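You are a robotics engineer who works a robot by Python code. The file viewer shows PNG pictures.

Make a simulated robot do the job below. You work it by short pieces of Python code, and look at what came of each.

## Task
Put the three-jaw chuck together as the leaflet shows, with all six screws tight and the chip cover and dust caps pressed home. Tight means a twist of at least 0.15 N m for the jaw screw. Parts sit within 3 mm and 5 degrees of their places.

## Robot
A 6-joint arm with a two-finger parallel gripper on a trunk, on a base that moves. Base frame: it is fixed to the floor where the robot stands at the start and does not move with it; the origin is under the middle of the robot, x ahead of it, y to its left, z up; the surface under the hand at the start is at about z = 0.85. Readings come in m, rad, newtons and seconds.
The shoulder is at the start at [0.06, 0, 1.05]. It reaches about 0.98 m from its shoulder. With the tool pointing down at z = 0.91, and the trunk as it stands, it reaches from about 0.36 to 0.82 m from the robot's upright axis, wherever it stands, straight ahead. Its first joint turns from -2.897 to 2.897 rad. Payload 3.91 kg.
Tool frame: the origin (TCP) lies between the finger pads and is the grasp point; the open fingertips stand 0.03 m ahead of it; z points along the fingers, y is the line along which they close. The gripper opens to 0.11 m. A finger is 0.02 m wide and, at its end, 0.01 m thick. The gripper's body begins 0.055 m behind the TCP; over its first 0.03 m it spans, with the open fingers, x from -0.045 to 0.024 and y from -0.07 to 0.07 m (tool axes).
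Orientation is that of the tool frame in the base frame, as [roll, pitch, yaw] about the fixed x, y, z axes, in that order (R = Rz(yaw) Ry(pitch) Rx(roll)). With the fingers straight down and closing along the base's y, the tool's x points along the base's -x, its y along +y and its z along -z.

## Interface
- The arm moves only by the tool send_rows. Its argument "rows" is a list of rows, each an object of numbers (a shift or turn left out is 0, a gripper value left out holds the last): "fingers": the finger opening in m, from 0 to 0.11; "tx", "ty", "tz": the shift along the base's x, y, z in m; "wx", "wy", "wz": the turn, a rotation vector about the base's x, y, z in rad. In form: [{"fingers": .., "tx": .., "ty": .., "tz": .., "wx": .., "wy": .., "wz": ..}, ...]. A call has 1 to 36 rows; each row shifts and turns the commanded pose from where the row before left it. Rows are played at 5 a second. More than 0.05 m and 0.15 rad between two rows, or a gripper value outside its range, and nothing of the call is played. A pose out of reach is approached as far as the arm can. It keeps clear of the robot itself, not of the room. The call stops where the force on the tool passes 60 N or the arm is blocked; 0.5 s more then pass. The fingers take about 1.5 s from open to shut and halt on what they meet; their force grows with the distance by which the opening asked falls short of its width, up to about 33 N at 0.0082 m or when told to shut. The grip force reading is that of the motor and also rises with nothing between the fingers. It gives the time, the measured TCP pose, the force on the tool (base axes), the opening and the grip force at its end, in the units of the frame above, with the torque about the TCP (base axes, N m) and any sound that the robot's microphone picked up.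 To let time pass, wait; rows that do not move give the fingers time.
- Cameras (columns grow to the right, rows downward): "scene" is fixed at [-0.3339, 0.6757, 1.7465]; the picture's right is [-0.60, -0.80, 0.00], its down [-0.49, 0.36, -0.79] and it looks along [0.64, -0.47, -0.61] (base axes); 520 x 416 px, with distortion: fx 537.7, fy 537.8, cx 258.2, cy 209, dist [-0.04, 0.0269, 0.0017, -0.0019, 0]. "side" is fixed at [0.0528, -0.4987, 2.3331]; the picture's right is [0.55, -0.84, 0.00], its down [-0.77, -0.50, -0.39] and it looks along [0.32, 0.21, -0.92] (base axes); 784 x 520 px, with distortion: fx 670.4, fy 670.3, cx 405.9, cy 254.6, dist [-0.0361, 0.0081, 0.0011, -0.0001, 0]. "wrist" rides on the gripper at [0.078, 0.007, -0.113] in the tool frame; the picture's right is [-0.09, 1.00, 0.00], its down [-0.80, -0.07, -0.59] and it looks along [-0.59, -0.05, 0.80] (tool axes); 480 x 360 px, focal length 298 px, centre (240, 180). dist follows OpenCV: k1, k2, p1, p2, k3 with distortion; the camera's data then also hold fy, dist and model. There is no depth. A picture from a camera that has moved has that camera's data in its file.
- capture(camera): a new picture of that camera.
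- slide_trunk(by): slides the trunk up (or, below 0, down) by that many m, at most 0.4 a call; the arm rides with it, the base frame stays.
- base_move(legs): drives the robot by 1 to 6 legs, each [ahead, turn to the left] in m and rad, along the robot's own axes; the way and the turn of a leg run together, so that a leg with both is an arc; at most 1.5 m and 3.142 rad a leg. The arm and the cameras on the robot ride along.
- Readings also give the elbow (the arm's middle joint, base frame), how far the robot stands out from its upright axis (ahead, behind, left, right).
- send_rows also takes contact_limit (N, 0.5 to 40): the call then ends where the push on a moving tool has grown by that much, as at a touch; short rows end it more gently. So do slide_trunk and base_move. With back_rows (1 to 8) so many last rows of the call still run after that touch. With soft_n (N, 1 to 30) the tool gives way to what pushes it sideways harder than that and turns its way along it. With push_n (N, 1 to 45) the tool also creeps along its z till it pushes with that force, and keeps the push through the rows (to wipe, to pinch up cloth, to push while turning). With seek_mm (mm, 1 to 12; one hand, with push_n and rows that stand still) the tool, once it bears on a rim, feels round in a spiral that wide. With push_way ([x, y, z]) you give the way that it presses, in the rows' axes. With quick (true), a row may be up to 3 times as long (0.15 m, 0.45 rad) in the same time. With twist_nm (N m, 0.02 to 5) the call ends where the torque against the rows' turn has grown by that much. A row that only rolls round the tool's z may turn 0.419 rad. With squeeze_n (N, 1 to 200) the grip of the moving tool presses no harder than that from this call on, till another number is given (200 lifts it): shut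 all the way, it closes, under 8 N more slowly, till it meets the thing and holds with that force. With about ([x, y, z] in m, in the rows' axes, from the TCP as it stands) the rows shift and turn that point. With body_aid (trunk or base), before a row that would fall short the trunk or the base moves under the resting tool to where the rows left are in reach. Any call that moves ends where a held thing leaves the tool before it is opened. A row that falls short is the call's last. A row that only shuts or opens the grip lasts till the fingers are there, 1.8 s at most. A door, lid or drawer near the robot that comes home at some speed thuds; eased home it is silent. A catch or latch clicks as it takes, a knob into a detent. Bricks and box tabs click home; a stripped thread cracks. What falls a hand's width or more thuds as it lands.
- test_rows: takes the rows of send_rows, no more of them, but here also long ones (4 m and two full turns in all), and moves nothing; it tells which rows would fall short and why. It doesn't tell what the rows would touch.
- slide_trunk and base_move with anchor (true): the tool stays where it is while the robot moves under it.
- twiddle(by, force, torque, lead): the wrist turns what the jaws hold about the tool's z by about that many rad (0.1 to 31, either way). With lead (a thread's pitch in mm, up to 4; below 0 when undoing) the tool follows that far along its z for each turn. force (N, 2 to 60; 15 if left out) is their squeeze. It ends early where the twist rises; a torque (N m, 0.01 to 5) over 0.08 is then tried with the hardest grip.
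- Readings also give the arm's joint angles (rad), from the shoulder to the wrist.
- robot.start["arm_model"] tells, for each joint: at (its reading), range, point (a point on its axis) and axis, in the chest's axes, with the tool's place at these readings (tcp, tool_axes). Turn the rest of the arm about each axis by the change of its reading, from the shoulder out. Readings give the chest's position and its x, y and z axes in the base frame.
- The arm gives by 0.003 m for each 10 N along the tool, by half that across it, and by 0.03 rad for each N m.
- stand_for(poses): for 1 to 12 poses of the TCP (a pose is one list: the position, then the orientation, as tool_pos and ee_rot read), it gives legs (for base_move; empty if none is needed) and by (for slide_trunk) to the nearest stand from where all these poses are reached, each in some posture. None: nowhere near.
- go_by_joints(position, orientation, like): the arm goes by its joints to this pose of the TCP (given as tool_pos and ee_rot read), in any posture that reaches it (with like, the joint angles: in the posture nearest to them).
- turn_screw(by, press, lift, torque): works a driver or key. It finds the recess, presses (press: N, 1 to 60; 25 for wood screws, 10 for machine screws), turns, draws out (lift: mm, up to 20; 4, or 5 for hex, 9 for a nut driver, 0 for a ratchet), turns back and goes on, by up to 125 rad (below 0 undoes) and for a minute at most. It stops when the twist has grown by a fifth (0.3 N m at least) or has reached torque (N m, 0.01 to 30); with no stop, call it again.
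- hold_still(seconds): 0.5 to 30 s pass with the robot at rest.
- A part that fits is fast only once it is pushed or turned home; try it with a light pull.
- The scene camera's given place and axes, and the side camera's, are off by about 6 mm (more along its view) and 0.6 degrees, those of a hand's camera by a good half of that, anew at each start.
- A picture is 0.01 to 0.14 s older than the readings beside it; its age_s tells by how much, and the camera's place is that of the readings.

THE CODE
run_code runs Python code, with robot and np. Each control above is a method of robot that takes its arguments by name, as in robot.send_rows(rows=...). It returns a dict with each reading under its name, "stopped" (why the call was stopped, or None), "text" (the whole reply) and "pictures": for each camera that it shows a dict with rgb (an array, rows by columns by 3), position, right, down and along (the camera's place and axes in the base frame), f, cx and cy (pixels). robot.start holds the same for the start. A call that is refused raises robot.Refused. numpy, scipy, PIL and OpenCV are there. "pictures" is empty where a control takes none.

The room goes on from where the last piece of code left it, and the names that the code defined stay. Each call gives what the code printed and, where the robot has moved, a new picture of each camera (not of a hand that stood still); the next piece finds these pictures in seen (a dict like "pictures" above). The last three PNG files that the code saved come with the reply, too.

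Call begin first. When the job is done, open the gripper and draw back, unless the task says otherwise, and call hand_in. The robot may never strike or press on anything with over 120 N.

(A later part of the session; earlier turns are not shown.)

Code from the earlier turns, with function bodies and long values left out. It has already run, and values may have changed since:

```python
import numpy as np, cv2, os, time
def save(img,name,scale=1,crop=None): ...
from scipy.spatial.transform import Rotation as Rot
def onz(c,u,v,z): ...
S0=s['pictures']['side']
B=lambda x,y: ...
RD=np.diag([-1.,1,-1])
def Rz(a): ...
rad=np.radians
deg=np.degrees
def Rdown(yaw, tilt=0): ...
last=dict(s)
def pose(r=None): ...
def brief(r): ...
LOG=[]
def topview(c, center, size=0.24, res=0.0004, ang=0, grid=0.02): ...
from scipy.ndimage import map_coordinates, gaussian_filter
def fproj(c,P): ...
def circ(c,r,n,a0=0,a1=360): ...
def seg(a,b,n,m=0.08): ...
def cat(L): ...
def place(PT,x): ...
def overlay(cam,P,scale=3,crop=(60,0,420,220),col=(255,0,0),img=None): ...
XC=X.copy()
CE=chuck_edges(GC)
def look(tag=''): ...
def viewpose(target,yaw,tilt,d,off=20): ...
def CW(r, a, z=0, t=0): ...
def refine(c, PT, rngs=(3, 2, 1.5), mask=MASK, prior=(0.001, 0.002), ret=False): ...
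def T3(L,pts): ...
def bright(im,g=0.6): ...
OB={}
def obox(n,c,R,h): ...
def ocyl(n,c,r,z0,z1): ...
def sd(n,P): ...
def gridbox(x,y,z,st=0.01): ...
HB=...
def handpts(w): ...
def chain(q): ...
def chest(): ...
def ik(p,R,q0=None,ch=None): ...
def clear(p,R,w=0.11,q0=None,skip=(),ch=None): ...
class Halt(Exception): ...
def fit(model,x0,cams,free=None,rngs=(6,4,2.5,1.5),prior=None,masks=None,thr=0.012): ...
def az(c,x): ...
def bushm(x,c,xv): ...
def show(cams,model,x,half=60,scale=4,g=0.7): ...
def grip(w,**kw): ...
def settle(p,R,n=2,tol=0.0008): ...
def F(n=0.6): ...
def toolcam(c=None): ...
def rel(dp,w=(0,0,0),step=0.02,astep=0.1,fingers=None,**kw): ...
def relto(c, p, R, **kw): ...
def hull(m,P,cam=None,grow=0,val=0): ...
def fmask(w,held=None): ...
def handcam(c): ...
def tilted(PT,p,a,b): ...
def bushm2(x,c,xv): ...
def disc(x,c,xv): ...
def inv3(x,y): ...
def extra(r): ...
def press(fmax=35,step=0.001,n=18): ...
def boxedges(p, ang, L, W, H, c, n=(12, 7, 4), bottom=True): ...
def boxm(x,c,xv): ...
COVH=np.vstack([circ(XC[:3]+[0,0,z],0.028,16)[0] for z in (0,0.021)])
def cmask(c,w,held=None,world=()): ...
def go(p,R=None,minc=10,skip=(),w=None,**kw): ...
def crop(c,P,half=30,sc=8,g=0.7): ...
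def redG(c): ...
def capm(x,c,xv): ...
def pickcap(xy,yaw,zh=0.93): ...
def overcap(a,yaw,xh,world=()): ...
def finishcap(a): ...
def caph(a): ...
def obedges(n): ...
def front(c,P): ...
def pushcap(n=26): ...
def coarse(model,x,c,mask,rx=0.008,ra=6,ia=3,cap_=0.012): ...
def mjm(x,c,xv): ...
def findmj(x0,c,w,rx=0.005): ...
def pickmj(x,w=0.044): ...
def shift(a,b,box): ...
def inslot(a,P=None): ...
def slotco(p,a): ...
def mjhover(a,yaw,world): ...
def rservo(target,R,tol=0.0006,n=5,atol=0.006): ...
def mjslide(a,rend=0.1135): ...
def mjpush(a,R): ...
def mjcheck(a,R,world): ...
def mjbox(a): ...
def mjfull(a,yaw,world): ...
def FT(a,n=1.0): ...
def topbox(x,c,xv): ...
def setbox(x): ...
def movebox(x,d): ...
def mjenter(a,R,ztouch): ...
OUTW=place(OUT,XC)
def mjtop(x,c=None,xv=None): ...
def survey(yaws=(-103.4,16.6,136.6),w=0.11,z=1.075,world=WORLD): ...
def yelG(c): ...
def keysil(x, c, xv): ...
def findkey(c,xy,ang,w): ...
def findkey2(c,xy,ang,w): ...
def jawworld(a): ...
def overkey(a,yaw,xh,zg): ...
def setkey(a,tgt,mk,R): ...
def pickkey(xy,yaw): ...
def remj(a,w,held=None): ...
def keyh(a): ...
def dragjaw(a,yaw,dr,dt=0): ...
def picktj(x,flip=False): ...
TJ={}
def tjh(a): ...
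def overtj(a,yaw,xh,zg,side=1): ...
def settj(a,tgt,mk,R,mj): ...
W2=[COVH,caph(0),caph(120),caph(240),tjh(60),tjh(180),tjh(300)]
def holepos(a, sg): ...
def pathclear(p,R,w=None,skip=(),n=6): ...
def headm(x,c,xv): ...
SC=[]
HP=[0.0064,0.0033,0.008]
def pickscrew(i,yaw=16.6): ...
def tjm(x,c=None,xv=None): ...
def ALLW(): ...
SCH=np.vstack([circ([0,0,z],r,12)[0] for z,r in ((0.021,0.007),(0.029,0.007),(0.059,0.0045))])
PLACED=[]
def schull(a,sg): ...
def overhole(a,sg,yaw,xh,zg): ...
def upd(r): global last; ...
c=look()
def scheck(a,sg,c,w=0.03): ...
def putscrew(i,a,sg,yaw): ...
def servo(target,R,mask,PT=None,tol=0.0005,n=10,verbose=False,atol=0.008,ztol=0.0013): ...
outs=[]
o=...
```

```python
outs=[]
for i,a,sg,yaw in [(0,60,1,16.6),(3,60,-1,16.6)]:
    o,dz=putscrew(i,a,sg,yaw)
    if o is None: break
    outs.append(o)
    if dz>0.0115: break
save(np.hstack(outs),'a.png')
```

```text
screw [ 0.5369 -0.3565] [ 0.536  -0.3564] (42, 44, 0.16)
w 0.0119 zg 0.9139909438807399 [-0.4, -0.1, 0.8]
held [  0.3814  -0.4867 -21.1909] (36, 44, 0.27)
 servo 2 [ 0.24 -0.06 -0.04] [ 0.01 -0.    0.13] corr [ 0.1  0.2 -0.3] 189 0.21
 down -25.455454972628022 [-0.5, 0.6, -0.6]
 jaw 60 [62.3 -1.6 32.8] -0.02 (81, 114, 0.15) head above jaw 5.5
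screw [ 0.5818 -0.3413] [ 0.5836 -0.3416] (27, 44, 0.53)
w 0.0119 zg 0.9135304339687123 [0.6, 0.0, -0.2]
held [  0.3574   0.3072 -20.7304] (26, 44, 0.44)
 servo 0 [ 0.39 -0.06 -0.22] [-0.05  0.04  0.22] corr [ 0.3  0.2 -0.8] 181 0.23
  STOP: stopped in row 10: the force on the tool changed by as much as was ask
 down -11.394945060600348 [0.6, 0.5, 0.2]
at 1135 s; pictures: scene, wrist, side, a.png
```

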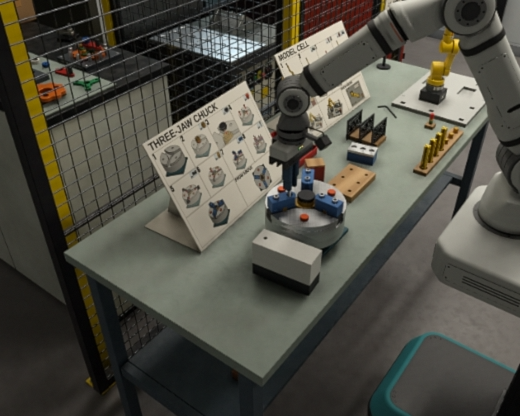

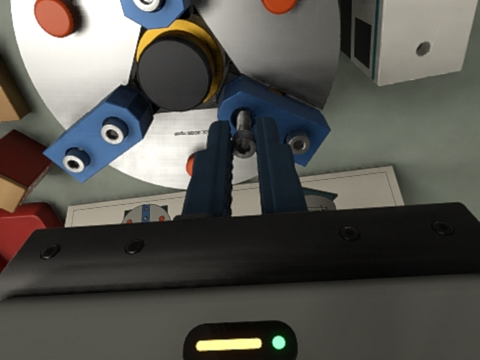

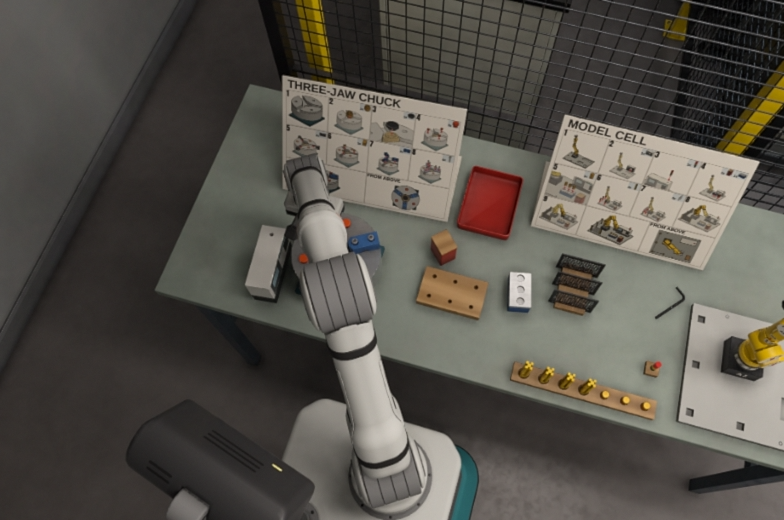

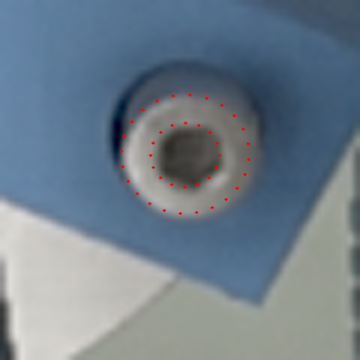

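```python
c,tgt,mk,PT=dz
rel([0,0,0.002]);c=refine(look(),PT,mask=mk);print((c['tp']-tgt)*1000)
h=handcam(c);x0=np.array([0,0,-0.0207,*HP]);x1=coarse(headm,x0,h,fmask(.013),0.0032,0,cap_=0.03);x1=fit(headm,x1,[h],free=[0,1],rngs=(1.5,1.5),masks=[fmask(.013)]);print(x1*1000,fit.info)
P=np.vstack([headm(x1,h,x1)[0]]);k=dict(h);k['rgb']=bright(h['rgb'],0.55)
ref=[L for L in LOG if L['tag']=='screw held']
save(np.hstack([overlay(k,P,7,(215,95,275,165))]+[cv2.resize(bright(L['rgb'][95:165,215:275],.6),None,fx=7,fy=7,interpolation=cv2.INTER_CUBIC) for L in ref[-2:]]),'a.png')
```

```text
[ 0.267   1.3022 -9.45  ]
[  3.3631  -0.4408 -20.7      6.4      3.3      8.    ] (36, 44, 0.16)
at 1136 s; pictures: scene, wrist, side, a.png
```

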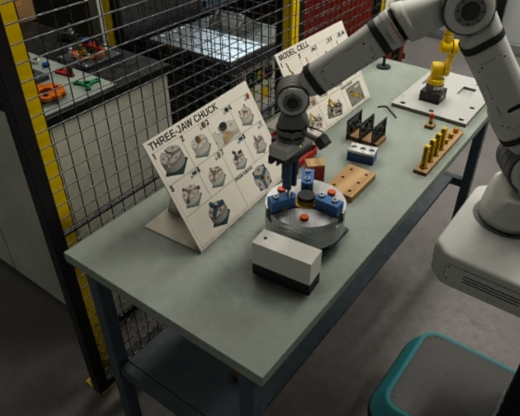

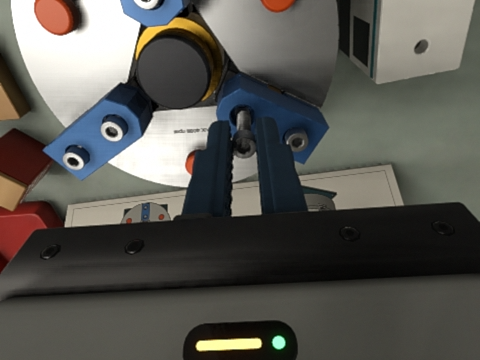

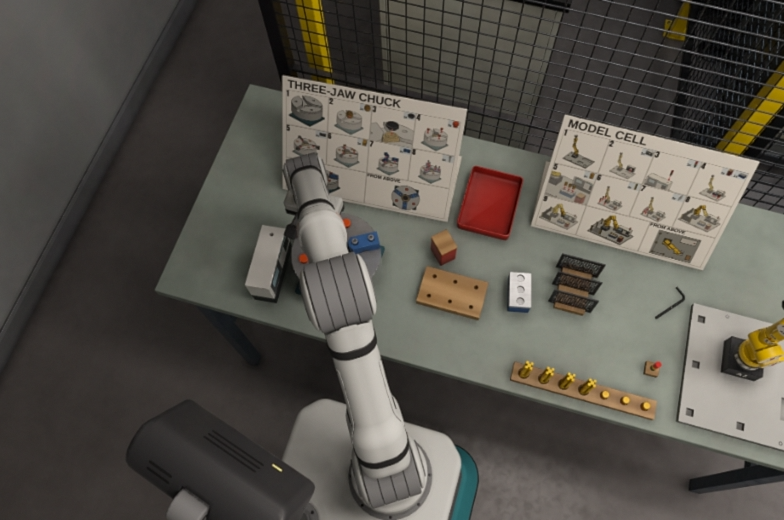

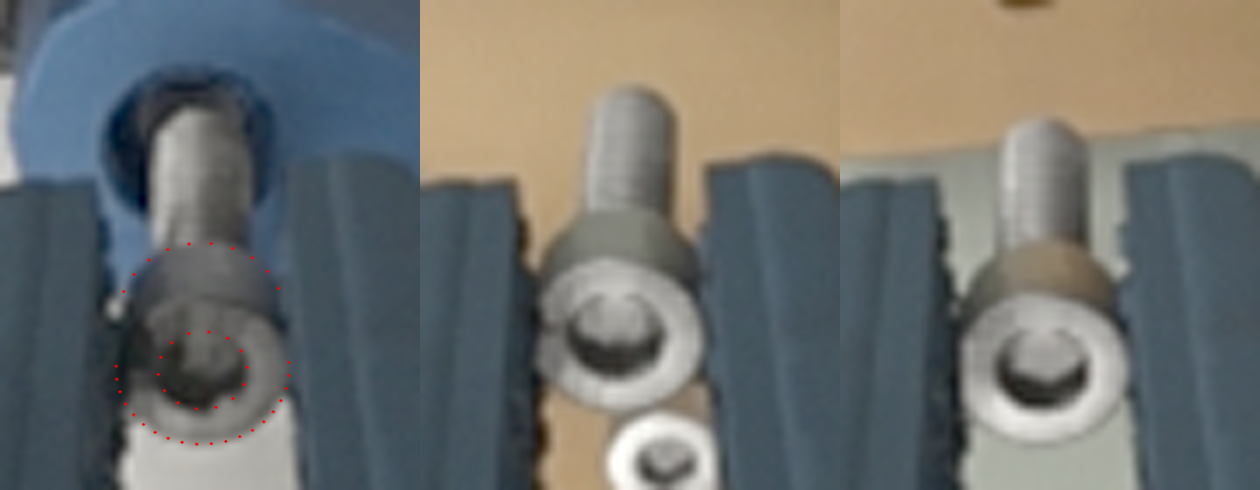

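```python
R=Rdown(16.6);tgt2=tgt-R@RD@[0.0028,-0.0002,0]+[0,0,-0.008]
mk=cmask(c,0.013,SCH-[0.003,0,0],[COVH]+[schull(*p) for p in PLACED])
c=servo(tgt2,R,mk,PT,tol=0.0004)
r=rel([0,0,-0.019],step=0.0015,contact_limit=3);print(' down',(pose()[0][2]-tgt[2])*1000,r['contact_force'])
if not r['stopped']:
    grip(0.03);F(0.5);rel([0,0,0.02],step=0.005);c=look();PLACED.append((60,-1));o,dz,x=scheck(60,-1,c);save(o,'a.png')
```

```text
servo 2 [-0.4   0.2   0.16] [-0.03  0.09  0.17] corr [0.1 0.7 0.2] 181 0.24
 down -27.294945060600373 [0.5, 0.8, 0.3]
 jaw 60 [61.9 -1.7 32.8] -0.31 (39, 114, 0.09) head above jaw 7.0
at 1144 s; pictures: scene, wrist, side, a.png
```

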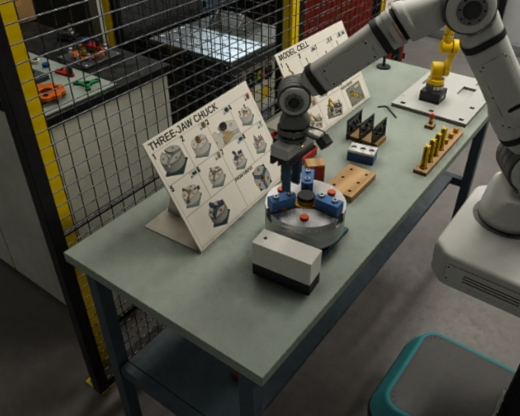

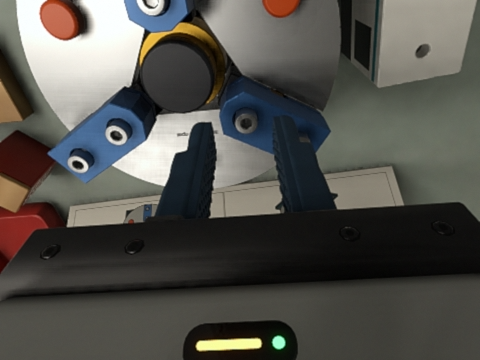

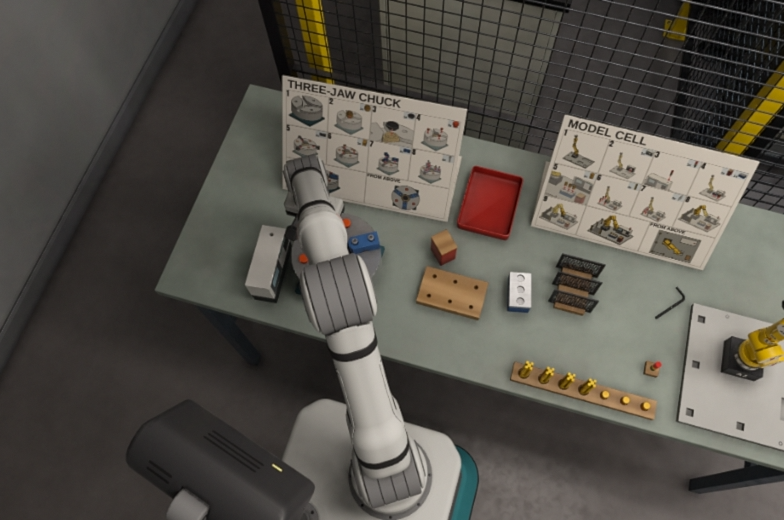

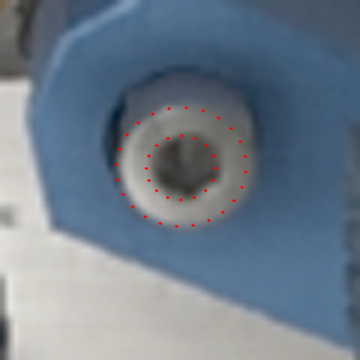

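```python
def topm(y,c,xv): return cat([circ(y[:3],0.0063,24),circ(y[:3],0.0034,16)])
def survey2(dz0,yaws=(-103.4,-43.4,16.6,76.6,136.6,196.6),z=1.095):
    W3=W2+[schull(*p) for p in PLACED]
    go([*pose()[0][:2],1.09],fingers=0.11);go([XC[0],XC[1],z],Rdown(16.6))
    L=[]
    for yaw in yaws:
        p=XC[:3]+Rz(rad(yaw))@[-0.012,0,0];go([p[0],p[1],z],Rdown(yaw),astep=0.14);c=look('survey');c=refine(c,OUTW,mask=cmask(c,0.11,None,W3));L.append(c)
    for a in (60,180,300):
        ms=[cmask(c,0.11,None,[schull(a,1),schull(a,-1)] if dz0>0.002 else []) for c in L]
        x=TJ[a].copy();x[4:]=[0.0667,0.0299,0.0075];x=fit(tjm,x,L,free=[0,1,2,3],rngs=(2,1.5,1.2),masks=ms,thr=0.006);TJ[a]=x
        print(a,np.round(slotco(x[:3],a)*1000,1),round(deg(x[3]-XC[3])-a-180,2),fit.info)
    outs=[];HD={}
    for a in (60,180,300):
        for sg in (1,-1):
            H=holepos(a,sg);y=fit(topm,H+[0,0,dz0],L,rngs=(2.5,2,1.5,1.2));HD[a,sg]=y;print('   screw',a,sg,np.round((slotco(y,a)-slotco(H,a))*1000,1),'z',round(y[2],4),fit.info)
            cs=[c for c in L if 30<fproj(c,y[None])[0,1]<190][:2];outs.append(np.vstack([show([c],topm,y,17,6) for c in cs]))
    save(np.hstack(outs),'a.png');return L,HD
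SV2,HD=survey2(0.008)
```

```text
60 [61.4 -1.6 32.8] -0.26 (298, 684, 0.2)
180 [61.5  0.7 32.7] -0.15 (312, 684, 0.23)
300 [63.7 -0.7 33.3] -0.1 (301, 684, 0.24)
   screw 60 1 [0.9 1.1 7.3] z 1.0006 (162, 240, 0.29)
   screw 60 -1 [0.5 1.  7.5] z 1.0008 (203, 240, 0.3)
   screw 180 1 [ 0.2 -0.   7.7] z 1.001 (187, 240, 0.27)
   screw 180 -1 [-0.   0.1  8. ] z 1.0012 (225, 240, 0.29)
   screw 300 1 [0.2 0.4 7.5] z 1.0013 (196, 240, 0.22)
   screw 300 -1 [0.1 0.5 7.5] z 1.0014 (234, 240, 0.22)
at 1162 s; pictures: scene, wrist, side, a.png
```

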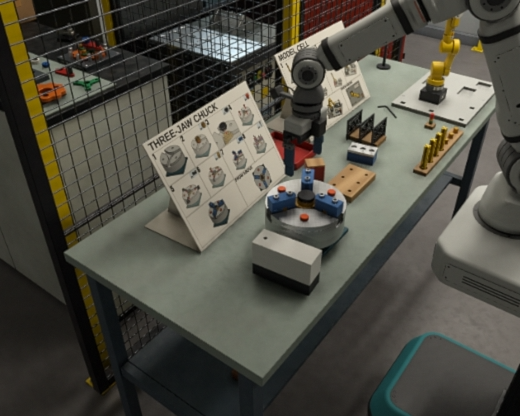

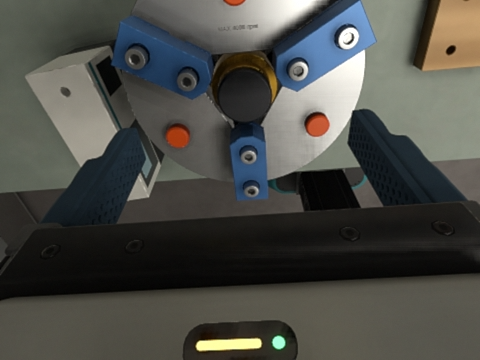

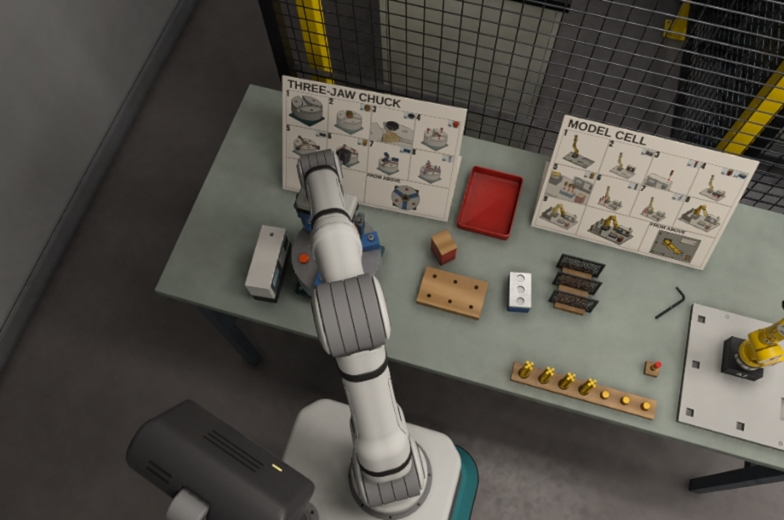

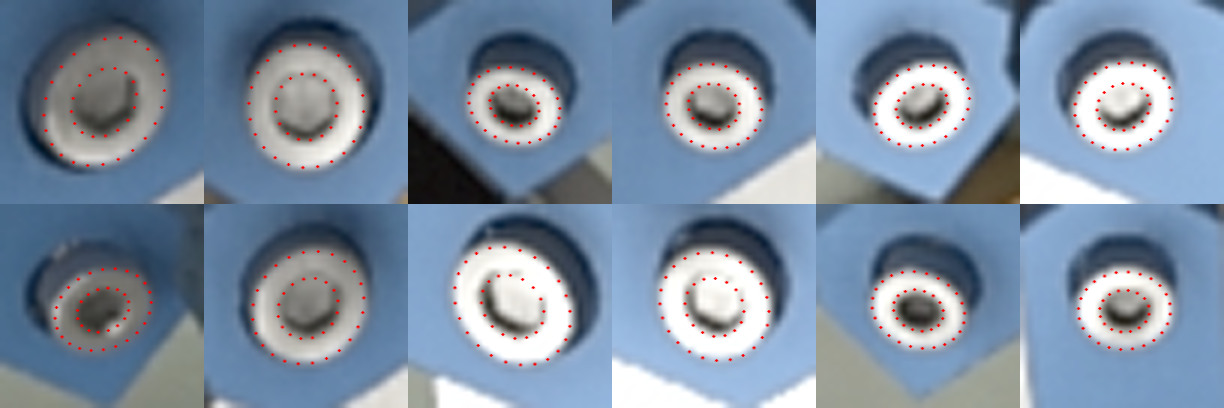

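```python
go([XC[0],XC[1],1.09],Rdown(60),astep=0.14,fingers=0.044);go(CW(0.062,60,0.11),Rdown(-103.4),astep=0.14)
R=Rdown(-103.4);W3=W2+[schull(*p) for p in PLACED]
tg=CW(0.0615,60,0.046,-0.0002)-R@RD@[0,-0.0003,0]
go(tg+[0,0,0.03],R,step=0.015,skip=('tj60',));c=look();r=relto(c,tg,R,step=0.006,contact_limit=4);c=look();mk=cmask(c,0.044,None,W3)
c=servo(tg,R,mk,OUTW,tol=0.0003,atol=0.004)
grip(0,squeeze_n=8);FT(60);print(last['gripper_width'])
er,et=inslot(60);c0=refine(look(),OUTW,mask=cmask(c,0.03,None,W3));print(slotco(c0['tp'],60)*1000)
for i in range(4):
    rel(er*0.0005);c=refine(look(),OUTW,mask=cmask(c,0.03,None,W3));d=slotco(c['tp'],60)-slotco(c0['tp'],60);print(np.round(d*1000,1),last['contact_force'])
    if d[0]>0.0005: break
grip(0.044);rel([0,0,0.04],step=0.01)
SV2,HD=survey2(0.008,yaws=(-103.4,-43.4,16.6,76.6,136.6))
```

```text
servo 2 [ 0.31  0.13 -0.21] [-0.16  0.1  -0.07] corr [0.3 0.7 1. ] 89 0.13
  pos [60.2  0.7 45. ] F [ 1.  -0.1  0.2] T [ 0.01  0.02 -0.01]
0.03
[61.0037 -0.3428 46.1916]
[0.8 0.4 0.2] [0.5, -2.6, 0.4]
60 [62.2  0.2 33. ] -0.21 (228, 570, 0.23)
180 [61.2  0.7 32.6] -0.27 (254, 570, 0.24)
300 [63.9 -0.7 33.1] -0.09 (244, 570, 0.27)
   screw 60 1 [ 0.3 -1.   7. ] z 1.0006 (135, 200, 0.28)
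   screw 60 -1 [-0.1 -0.8  7.6] z 1.0012 (176, 200, 0.28)
   screw 180 1 [ 0.3 -0.   7.9] z 1.0011 (146, 200, 0.31)
   screw 180 -1 [ 0.2 -0.1  8.1] z 1.0013 (184, 200, 0.31)
   screw 300 1 [0.2 0.4 7.4] z 1.0011 (159, 200, 0.22)
   screw 300 -1 [-0.1  0.5  7.6] z 1.0013 (193, 200, 0.23)
at 1203 s; pictures: scene, wrist, side, a.png
```

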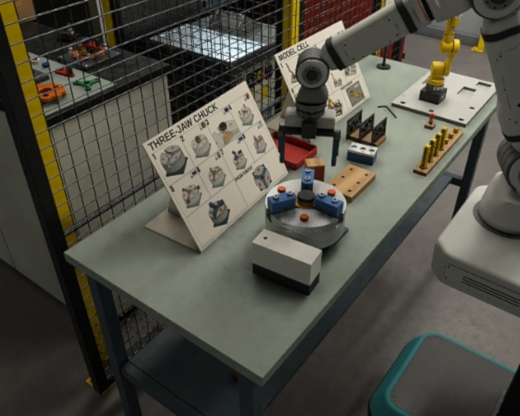

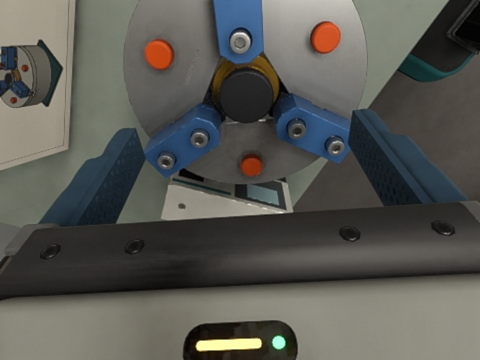

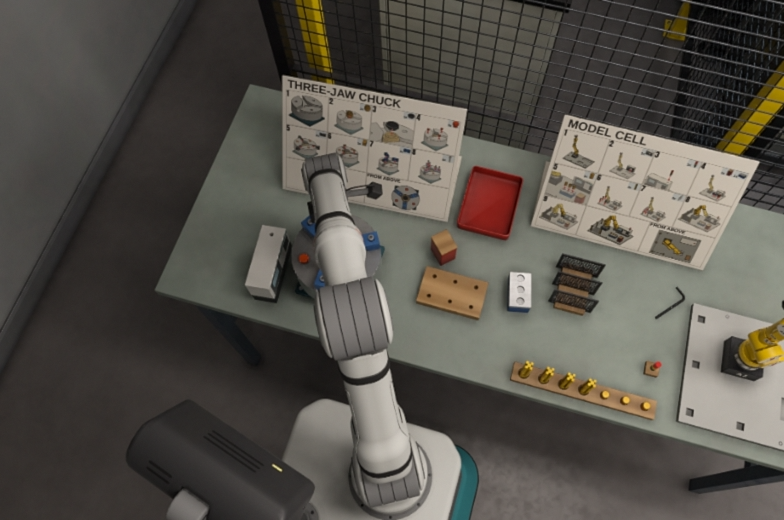

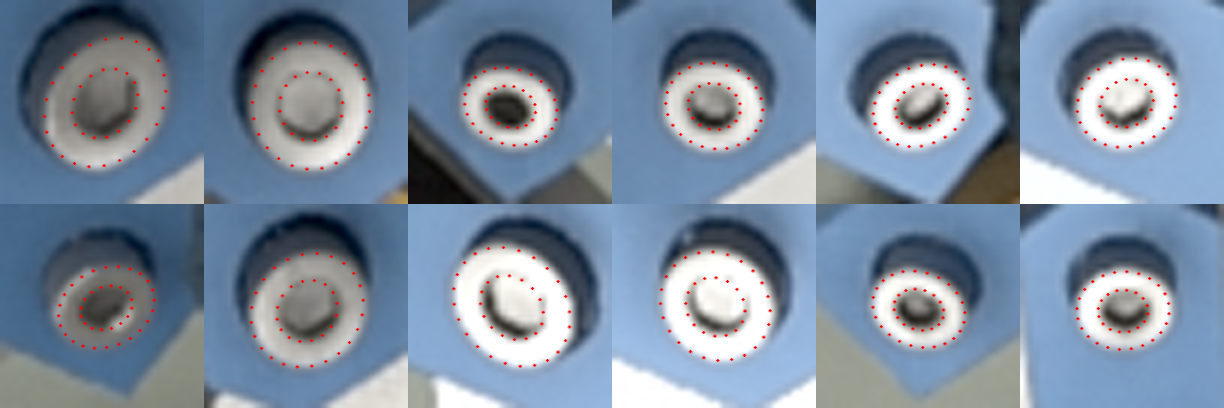

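```python
go([0.5,-0.15,1.1],Rdown(60),astep=0.14);go([0.65,-0.55,1.08],Rdown(-10))
obox('plate',np.array([*onz(S0,*B(935,815),0.865)[:2],0.857])+Rz(rad(16.6))@[-0.14,-0.25,0],Rz(rad(16.6)),[0.145,0.25,0.01])
HX=[]
for p,yaw in [([0.775,-0.735,0.97],-20),([0.765,-0.735,0.95],60)]:
    print(clear(p,Rdown(yaw)));go(p,Rdown(yaw),step=0.025,astep=0.1);HX.append(look('hex'))
save(np.hstack([topview(c,[0.81,-0.745,0.853],(0.1,0.15),0.0002,0,0.01) for c in HX]),'a.png')
```

```text
([(33, 'modelrobot', 'hand'), (34, 'modelrobot', 'finger'), (47, 'modelrobot', 'arm')], array([ 0.75,  1.07,  0.  ,  0.86,  0.  ,  1.21, -0.11]), 0.0, 0.79)
([(10, 'modelrobot', 'hand'), (46, 'modelrobot', 'arm'), (55, 'plate', 'finger')], array([ 0.76,  1.06,  0.  ,  0.94,  0.  ,  1.15, -1.52]), 0.0, 0.86)
at 1214 s; pictures: scene, wrist, side, a.png
```

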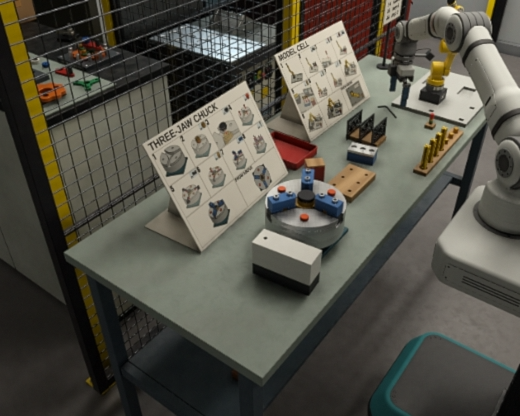

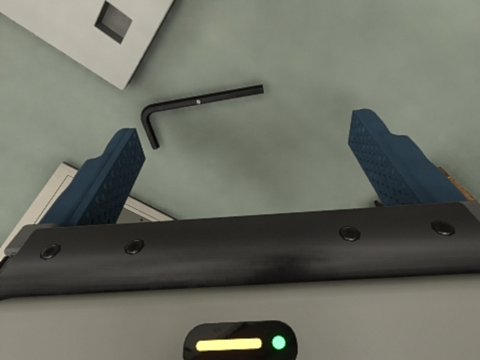

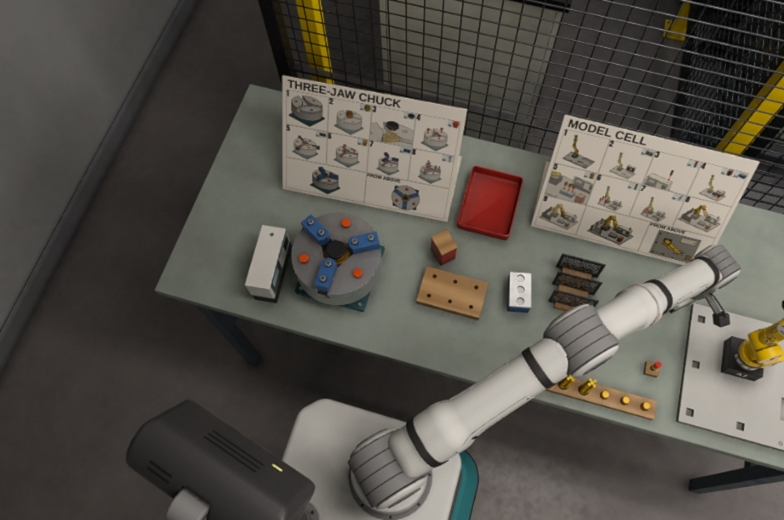

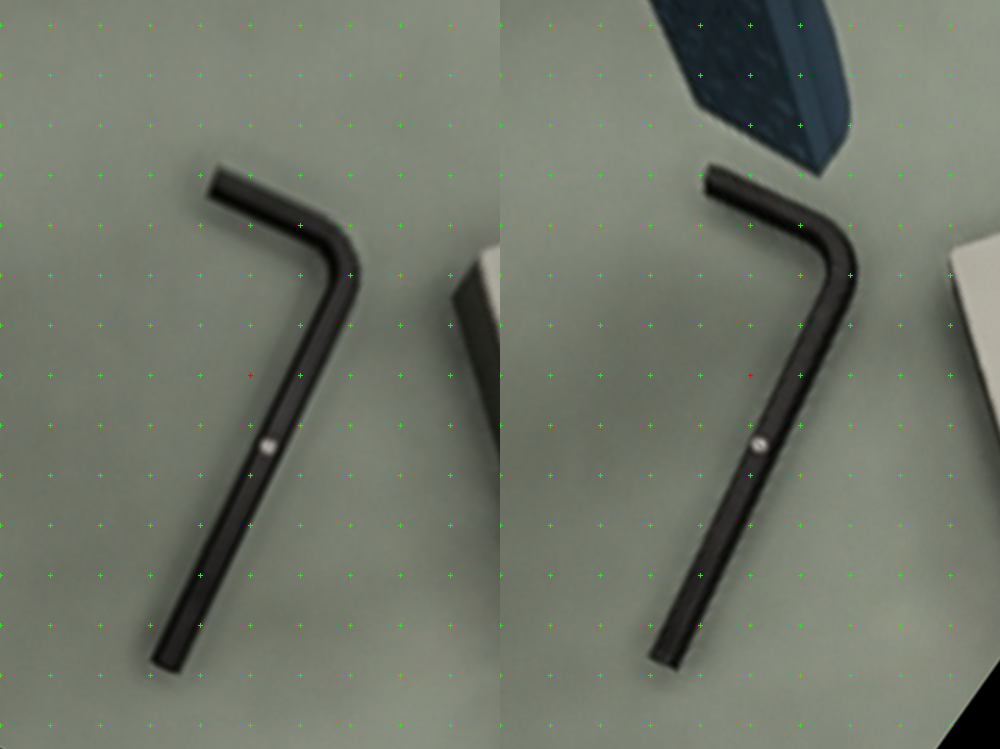

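```python
def hexm(x,c=None,xv=None):
    # x: corner xyz, direction of the long leg (corner->tip), long, short, half width; flat on the bench, short leg to the right of that direction
    Ll,Ls,hw=x[4:7];l=[]
    for sg in (1,-1): l+=[seg([0.012,sg*hw,0],[Ll,sg*hw,0],24,.03),seg([sg*hw,-0.012,0],[sg*hw,-Ls,0],8,.08)]
    l+=[seg([Ll,-hw,0],[Ll,hw,0],3,.25),seg([-hw,-Ls,0],[hw,-Ls,0],3,.25)]
    P,T=cat(l);M=Rz(x[3]);return P@M.T+x[:3],T@M.T
xx=fit(hexm,[0.836,-0.7665,0.853,np.arctan2(0.0385,-0.084),0.092,0.0315,0.0033],HX,free=[0,1,3,4,5,6],rngs=(3,2,1.5),thr=0.01);print(xx*1000,deg(xx[3]),fit.info);HEX0=xx.copy()
go([0.76,-0.70,0.99],Rdown(0),step=0.02,astep=0.1)
print(list(OB))
BH=[np.array([x[0],x[1],0.870]) for x in SC]
res_=[]
def tcp_for(gp,R,gt): return np.array(gp)-R@gt
GT=np.array([-0.0075,0,0.0275])
for i,H in enumerate(BH):
    for yaw in range(-120,211,30):
        R=Rdown(yaw,45);o,q,e,l=clear(tcp_for(H+[0,0,0.042],R,GT),R,0.03,q0=[0,.5,0,1.8,0,.8,-rad(yaw-16)])
        if e<1e-3 and l>0.15 and abs(q[5])>0.4: res_.append((o[0][0],i,yaw,o[0][1:],q.tolist()))
for r_ in sorted(res_,reverse=True)[:8]: print(r_)
res_=[]
for xy in [(0.45,-0.36),(0.47,-0.45),(0.58,-0.56),(0.63,-0.62),(0.7,-0.66),(0.42,-0.26),(0.72,-0.36),(0.42,0.22)]:
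    for yaw in range(-120,211,30):
        R=Rdown(yaw,-45);o,q,e,l=clear(tcp_for([*xy,0.8535],R,GT),R,0.03,q0=[0,.5,0,1.8,0,.8,-rad(yaw-16)],skip=('table',))
        if e<1e-3 and l>0.15 and abs(q[5])>0.4: res_.append((o[0][0],xy,yaw,o[0][1:],q.tolist()))
for r_ in sorted(res_,reverse=True)[:14]: print(r_)
```

```text
[ 835.2946 -766.5611  853.     2702.9726   92.4541   32.2584    3.1237] 154.86892441756146 (138, 140, 0.25)
['table', 'leaf1', 'prop1', 'leaf2', 'chuck', 'box', 'redbox', 'screws', 'fence', 'fences', 'bluebox', 'posts', 'tray', 'lamp', 'modelrobot', 'cover', 'fencebase', 'cap0', 'cap120', 'cap240', 'tj300', 'tj60', 'tj180', 'plate']
(28, 4, 120, ('screws', 'finger'), [0.35, 0.78, 0.0, 1.81, 0.7, 1.16, -2.65])
(28, 4, 90, ('screws', 'finger'), [0.41, 0.67, 0.0, 2.09, 1.12, 0.9, -2.65])
(28, 3, 90, ('screws', 'finger'), [0.51, 0.69, 0.0, 2.02, 1.01, 0.95, -2.62])
(28, 2, 150, ('screws', 'finger'), [0.17, 0.78, 0.0, 1.81, 0.46, 1.26, -2.8])
(28, 2, 120, ('screws', 'finger'), [0.28, 0.69, 0.0, 2.03, 0.79, 1.04, -2.72])
(28, 1, 150, ('screws', 'finger'), [0.26, 0.8, 0.0, 1.77, 0.4, 1.3, -2.84])
(28, 1, 120, ('screws', 'finger'), [0.38, 0.71, 0.0, 1.98, 0.71, 1.1, -2.73])
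(25, 4, 150, ('redbox', 'finger'), [0.24, 0.88, 0.0, 1.58, 0.4, 1.4, -2.78])
(50, (0.42, 0.22), 150, ('box', 'finger'), [-1.06, 1.28, 0.0, 0.86, -0.76, 1.37, -0.97])
(22, (0.42, 0.22), 180, ('box', 'hand'), [-1.07, 1.06, 0.0, 1.34, -1.09, 0.9, -1.0])
(15, (0.47, -0.45), 90, ('screws', 'hand'), [-0.04, 0.71, 0.0, 2.32, -1.15, 0.82, -0.14])
(15, (0.45, -0.36), 90, ('screws', 'hand'), [-0.28, 0.73, 0.0, 2.26, -0.89, 0.88, -0.17])
(15, (0.45, -0.36), 60, ('screws', 'hand'), [-0.14, 0.78, 0.0, 2.08, -0.5, 1.03, -0.19])
(15, (0.45, -0.36), 30, ('screws', 'hand'), [0.02, 0.81, 0.0, 1.97, -0.2, 1.14, -0.1])
(15, (0.45, -0.36), 0, ('screws', 'hand'), [0.19, 0.82, 0.0, 1.95, 0.08, 1.16, 0.04])
(15, (0.45, -0.36), -30, ('screws', 'hand'), [0.35, 0.8, 0.0, 2.02, 0.36, 1.08, 0.16])
(15, (0.42, -0.26), 0, ('screws', 'hand'), [-0.03, 0.81, 0.0, 1.98, 0.25, 1.13, 0.12])
(15, (0.42, -0.26), -30, ('screws', 'hand'), [0.13, 0.77, 0.0, 2.1, 0.56, 1.01, 0.2])
(15, (0.42, -0.26), -60, ('screws', 'hand'), [0.26, 0.72, 0.0, 2.29, 0.98, 0.85, 0.15])
(11, (0.47, -0.45), 60, ('posts', 'finger'), [0.06, 0.77, 0.0, 2.11, -0.67, 0.98, -0.23])
(9, (0.47, -0.45), 30, ('bluebox', 'hand'), [0.21, 0.82, 0.0, 1.95, -0.34, 1.13, -0.17])
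(4, (0.58, -0.56), -60, ('fences', 'hand'), [0.78, 0.99, 0.0, 1.5, 0.39, 1.37, 0.33])
at 1217 s; pictures: scene, wrist, side
```

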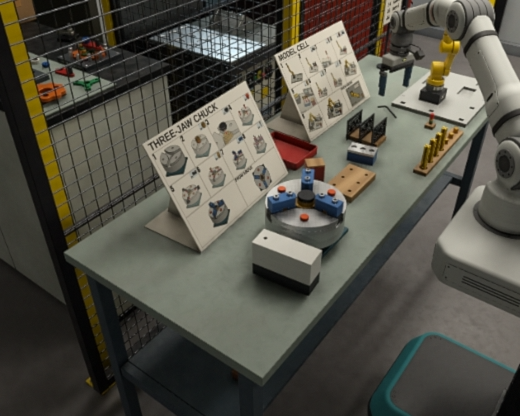

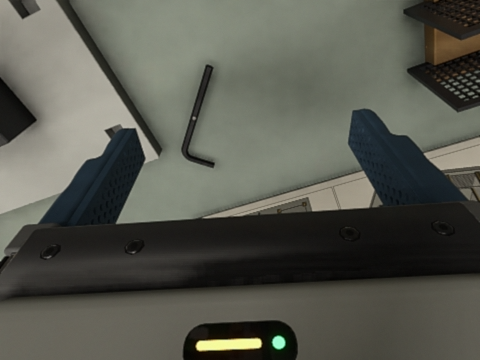

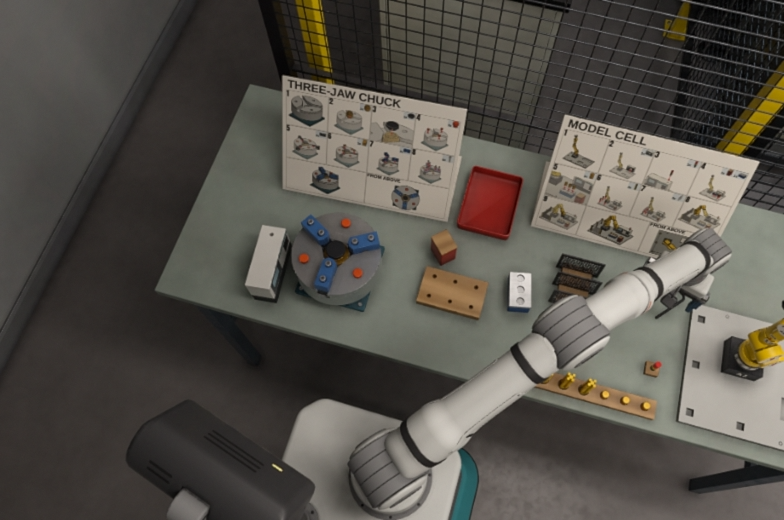

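```python
def hexgp(x,d=0.036): return x[:3]+Rz(x[3])@[d,0,0]
gp=hexgp(xx);R=Rdown(deg(xx[3])-180);print(clear([gp[0],gp[1],0.881],R,0.022),clear([gp[0],gp[1],0.93],R,0.022))
grip(0.022);go([gp[0],gp[1],0.925],R,step=0.015)
c=look('hex');xx2=fit(hexm,xx,[c],free=[0,1,3],rngs=(3,2,1.5),masks=[fmask(.022)],thr=0.01);print(xx2[:2],deg(xx2[3]),fit.info);gp=hexgp(xx2);R=Rdown(deg(xx2[3])-180)
relto(c,[gp[0],gp[1],0.888],R,step=0.008,contact_limit=4)
r=rel([0,0,-0.011],step=0.001,contact_limit=2.5);print(pose()[0],F());rel([0,0,0.0006])
r=grip(0,squeeze_n=12);F();brief(last)
rel([0,0,0.01],step=0.003);c=look('hex held');print(last['gripper_width'])
save(bright(c['rgb'][10:220,160:340]),'a.png',3)
```

```text
([(0, 'table', 'finger'), (18, 'plate', 'finger'), (26, 'modelrobot', 'hand')], array([ 0.75,  1.33,  0.  ,  0.56,  0.  ,  1.25, -0.03]), 0.0, 0.52) ([(26, 'modelrobot', 'hand'), (36, 'modelrobot', 'arm'), (38, 'plate', 'finger')], array([ 0.75,  1.27,  0.  ,  0.56,  0.  ,  1.32, -0.03]), 0.0, 0.52)
[ 0.8356 -0.7676] 154.66104963803386 (51, 70, 0.08)
  STOP: stopped in row 9: the force on the tool changed by as much as was aske
[ 0.8022 -0.7529  0.8804] (array([-0.8,  0.2,  0.8]), array([ 0.01,  0.04, -0.03]))
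t 1232.8 p [ 0.8027 -0.7522  0.8811] rot [3.141 0.001 2.697] F [-1.1, 0.1, 0.9] T [-0.02, -0.04, 0.03] w 0.0061 g 28.1 stop: None
0.0061
at 1234 s; pictures: scene, wrist, side, a.png
```

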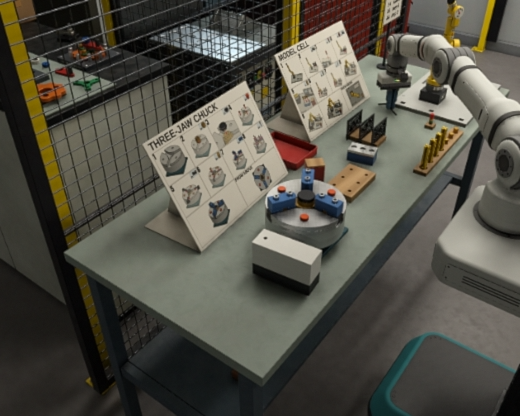

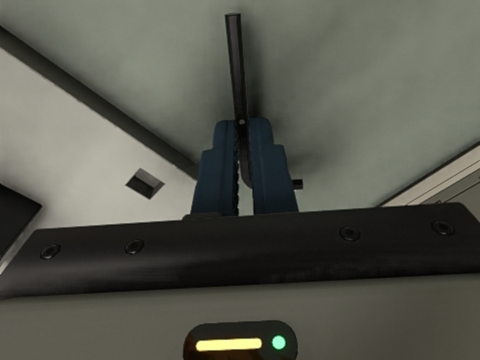

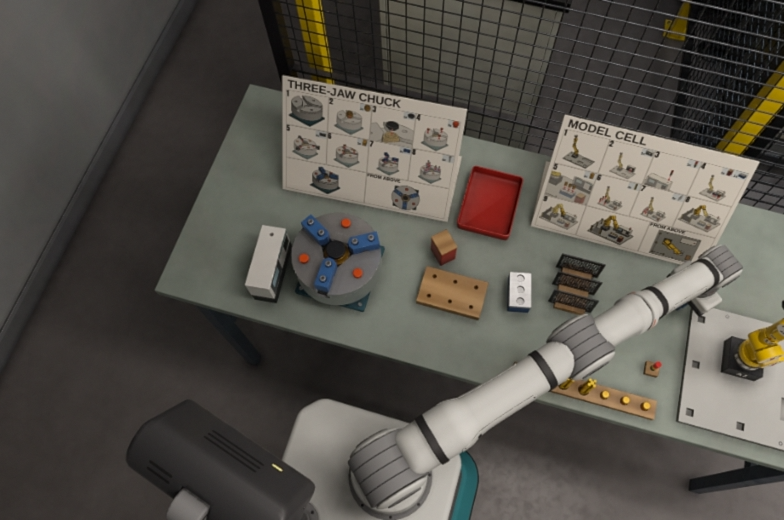

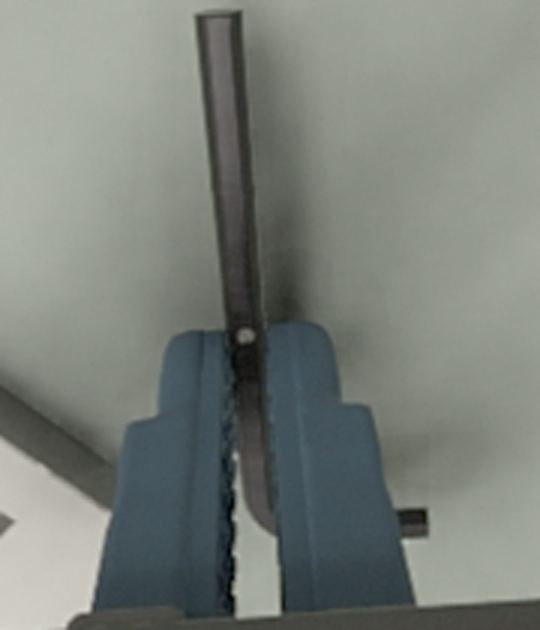

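```python
go([0.78,-0.74,0.95],step=0.015);go([0.68,-0.64,1.0],step=0.025);go([0.5,-0.42,1.0],Rdown(60),step=0.025,astep=0.1)
print(last['gripper_width'],last['grasp_force'])
R=Rdown(100);go([0.46,-0.385,0.96],R,step=0.02,astep=0.1);go([0.46,-0.385,0.889],R,step=0.012,minc=5)
r=rel([0,0,-0.012],step=0.001,contact_limit=2.5);print(pose()[0],F());c=look();grip(0.022);rel([0,0,0.06],step=0.012)
c1=look('hex');x0=xx.copy();x0[3]=rad(280);x0[:2]=(c['tp']-Rz(x0[3])@[0.036,0,0])[:2]
xx3=fit(hexm,x0,[c1],free=[0,1,3],rngs=(4,3,2,1.5),masks=[fmask(.022)],thr=0.01);print(xx3[:2],deg(xx3[3]),fit.info)
gp=hexgp(xx3,0.034);Rp=Rdown(deg(xx3[3])-180,-45);pp=tcp_for([gp[0],gp[1],0.8535],Rp,GT);print(clear(pp,Rp,0.022),clear(pp,Rp,0.022,skip=('table',)))
print((HB@Rp.T+pp)[:,2].min(),(handpts(0.02)@Rp.T+pp)[:,2].min())
```

```text
0.0061 28.3
  STOP: stopped in row 10: the force on the tool changed by as much as was ask
[ 0.4594 -0.3862  0.8797] (array([-0.4,  0.4,  1.3]), array([0.01, 0.02, 0.03]))
[ 0.4539 -0.3506] 279.8581597091278 (48, 70, 0.05)
([(-1, 'table', 'finger'), (15, 'screws', 'hand'), (30, 'screws', 'finger')], array([-0.24,  0.71,  0.  ,  2.34, -1.13,  0.82, -0.11]), 0.0, 0.22) ([(15, 'screws', 'hand'), (30, 'screws', 'finger'), (41, 'chuck', 'arm')], array([-0.24,  0.71,  0.  ,  2.34, -1.13,  0.82, -0.11]), 0.0, 0.22)
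0.8853198051533947 0.8499644660940673
at 1251 s; pictures: scene, wrist, side
```

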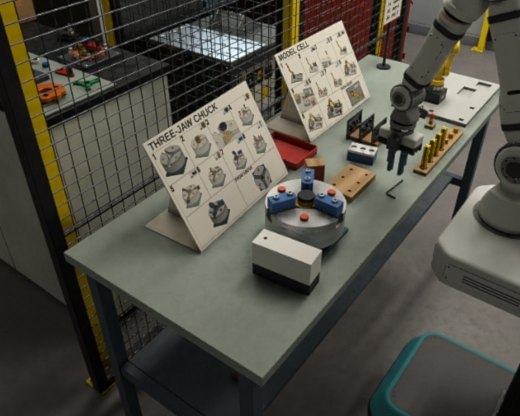

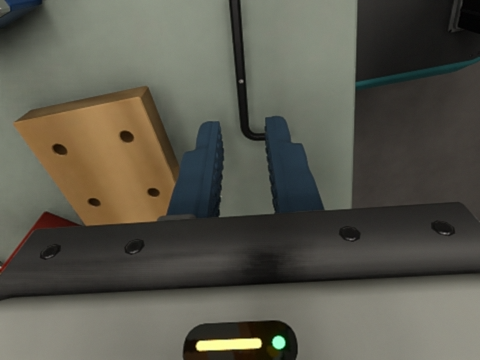

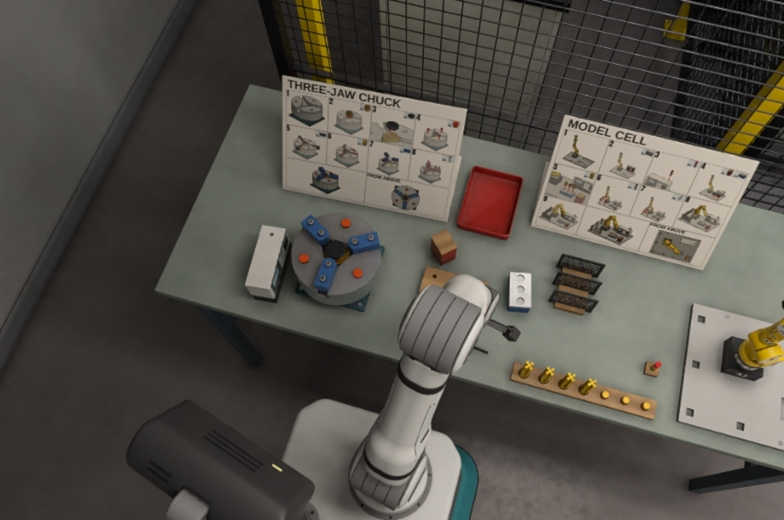

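```python
go(pp+[0,0,0.09],Rdown(100,-20),step=0.02,astep=0.08);go(pp+[0,0,0.06],Rp,step=0.02,astep=0.08);go(pp+[0,0,0.018],Rp,step=0.012,minc=5)
c=look('hex');xx4=fit(hexm,xx3,[c],free=[0,1],rngs=(3,2,1.5),masks=[fmask(.022)],thr=0.01,prior=np.array([.001,.001,1,1,1,1,1]));print(xx4[:2],fit.info)
gp=hexgp(xx4,0.034);pp=tcp_for([gp[0],gp[1],0.8535],Rp,GT)
relto(c,pp+[0,0,0.005],Rp,step=0.005,contact_limit=3)
r=rel([0,0,-0.009],step=0.0008,contact_limit=2.5);f=F();c=look();print((c['tp']-pp)*1000,f)
r=grip(0,squeeze_n=200);F();brief(last);cg=look('hex grip')
rel([0,0,0.012],step=0.003);c=look('hex held');print(last['gripper_width'],last['contact_force'])
save(bright(np.hstack([L['rgb'][10:220,160:340] for L in (cg,c)])),'a.png',3)
```

```text
[ 0.4534 -0.3519] (51, 70, 0.08)
  STOP: stopped in row 8: the force on the tool changed by as much as was aske
[ 0.4092 -0.4514  1.3745] (array([-0.5, -0.7, -0.3]), array([-0.04,  0.02, -0.01]))
t 1261.2 p [ 0.4568 -0.371   0.8785] rot [-3.137 -0.785 -1.397] F [0.0, -0.4, 1.8] T [0.01, 0.02, -0.01] w 0.006 g 32.6 stop: None
0.0059 [0.3, -0.1, -0.4]
at 1263 s; pictures: scene, wrist, side, a.png
```

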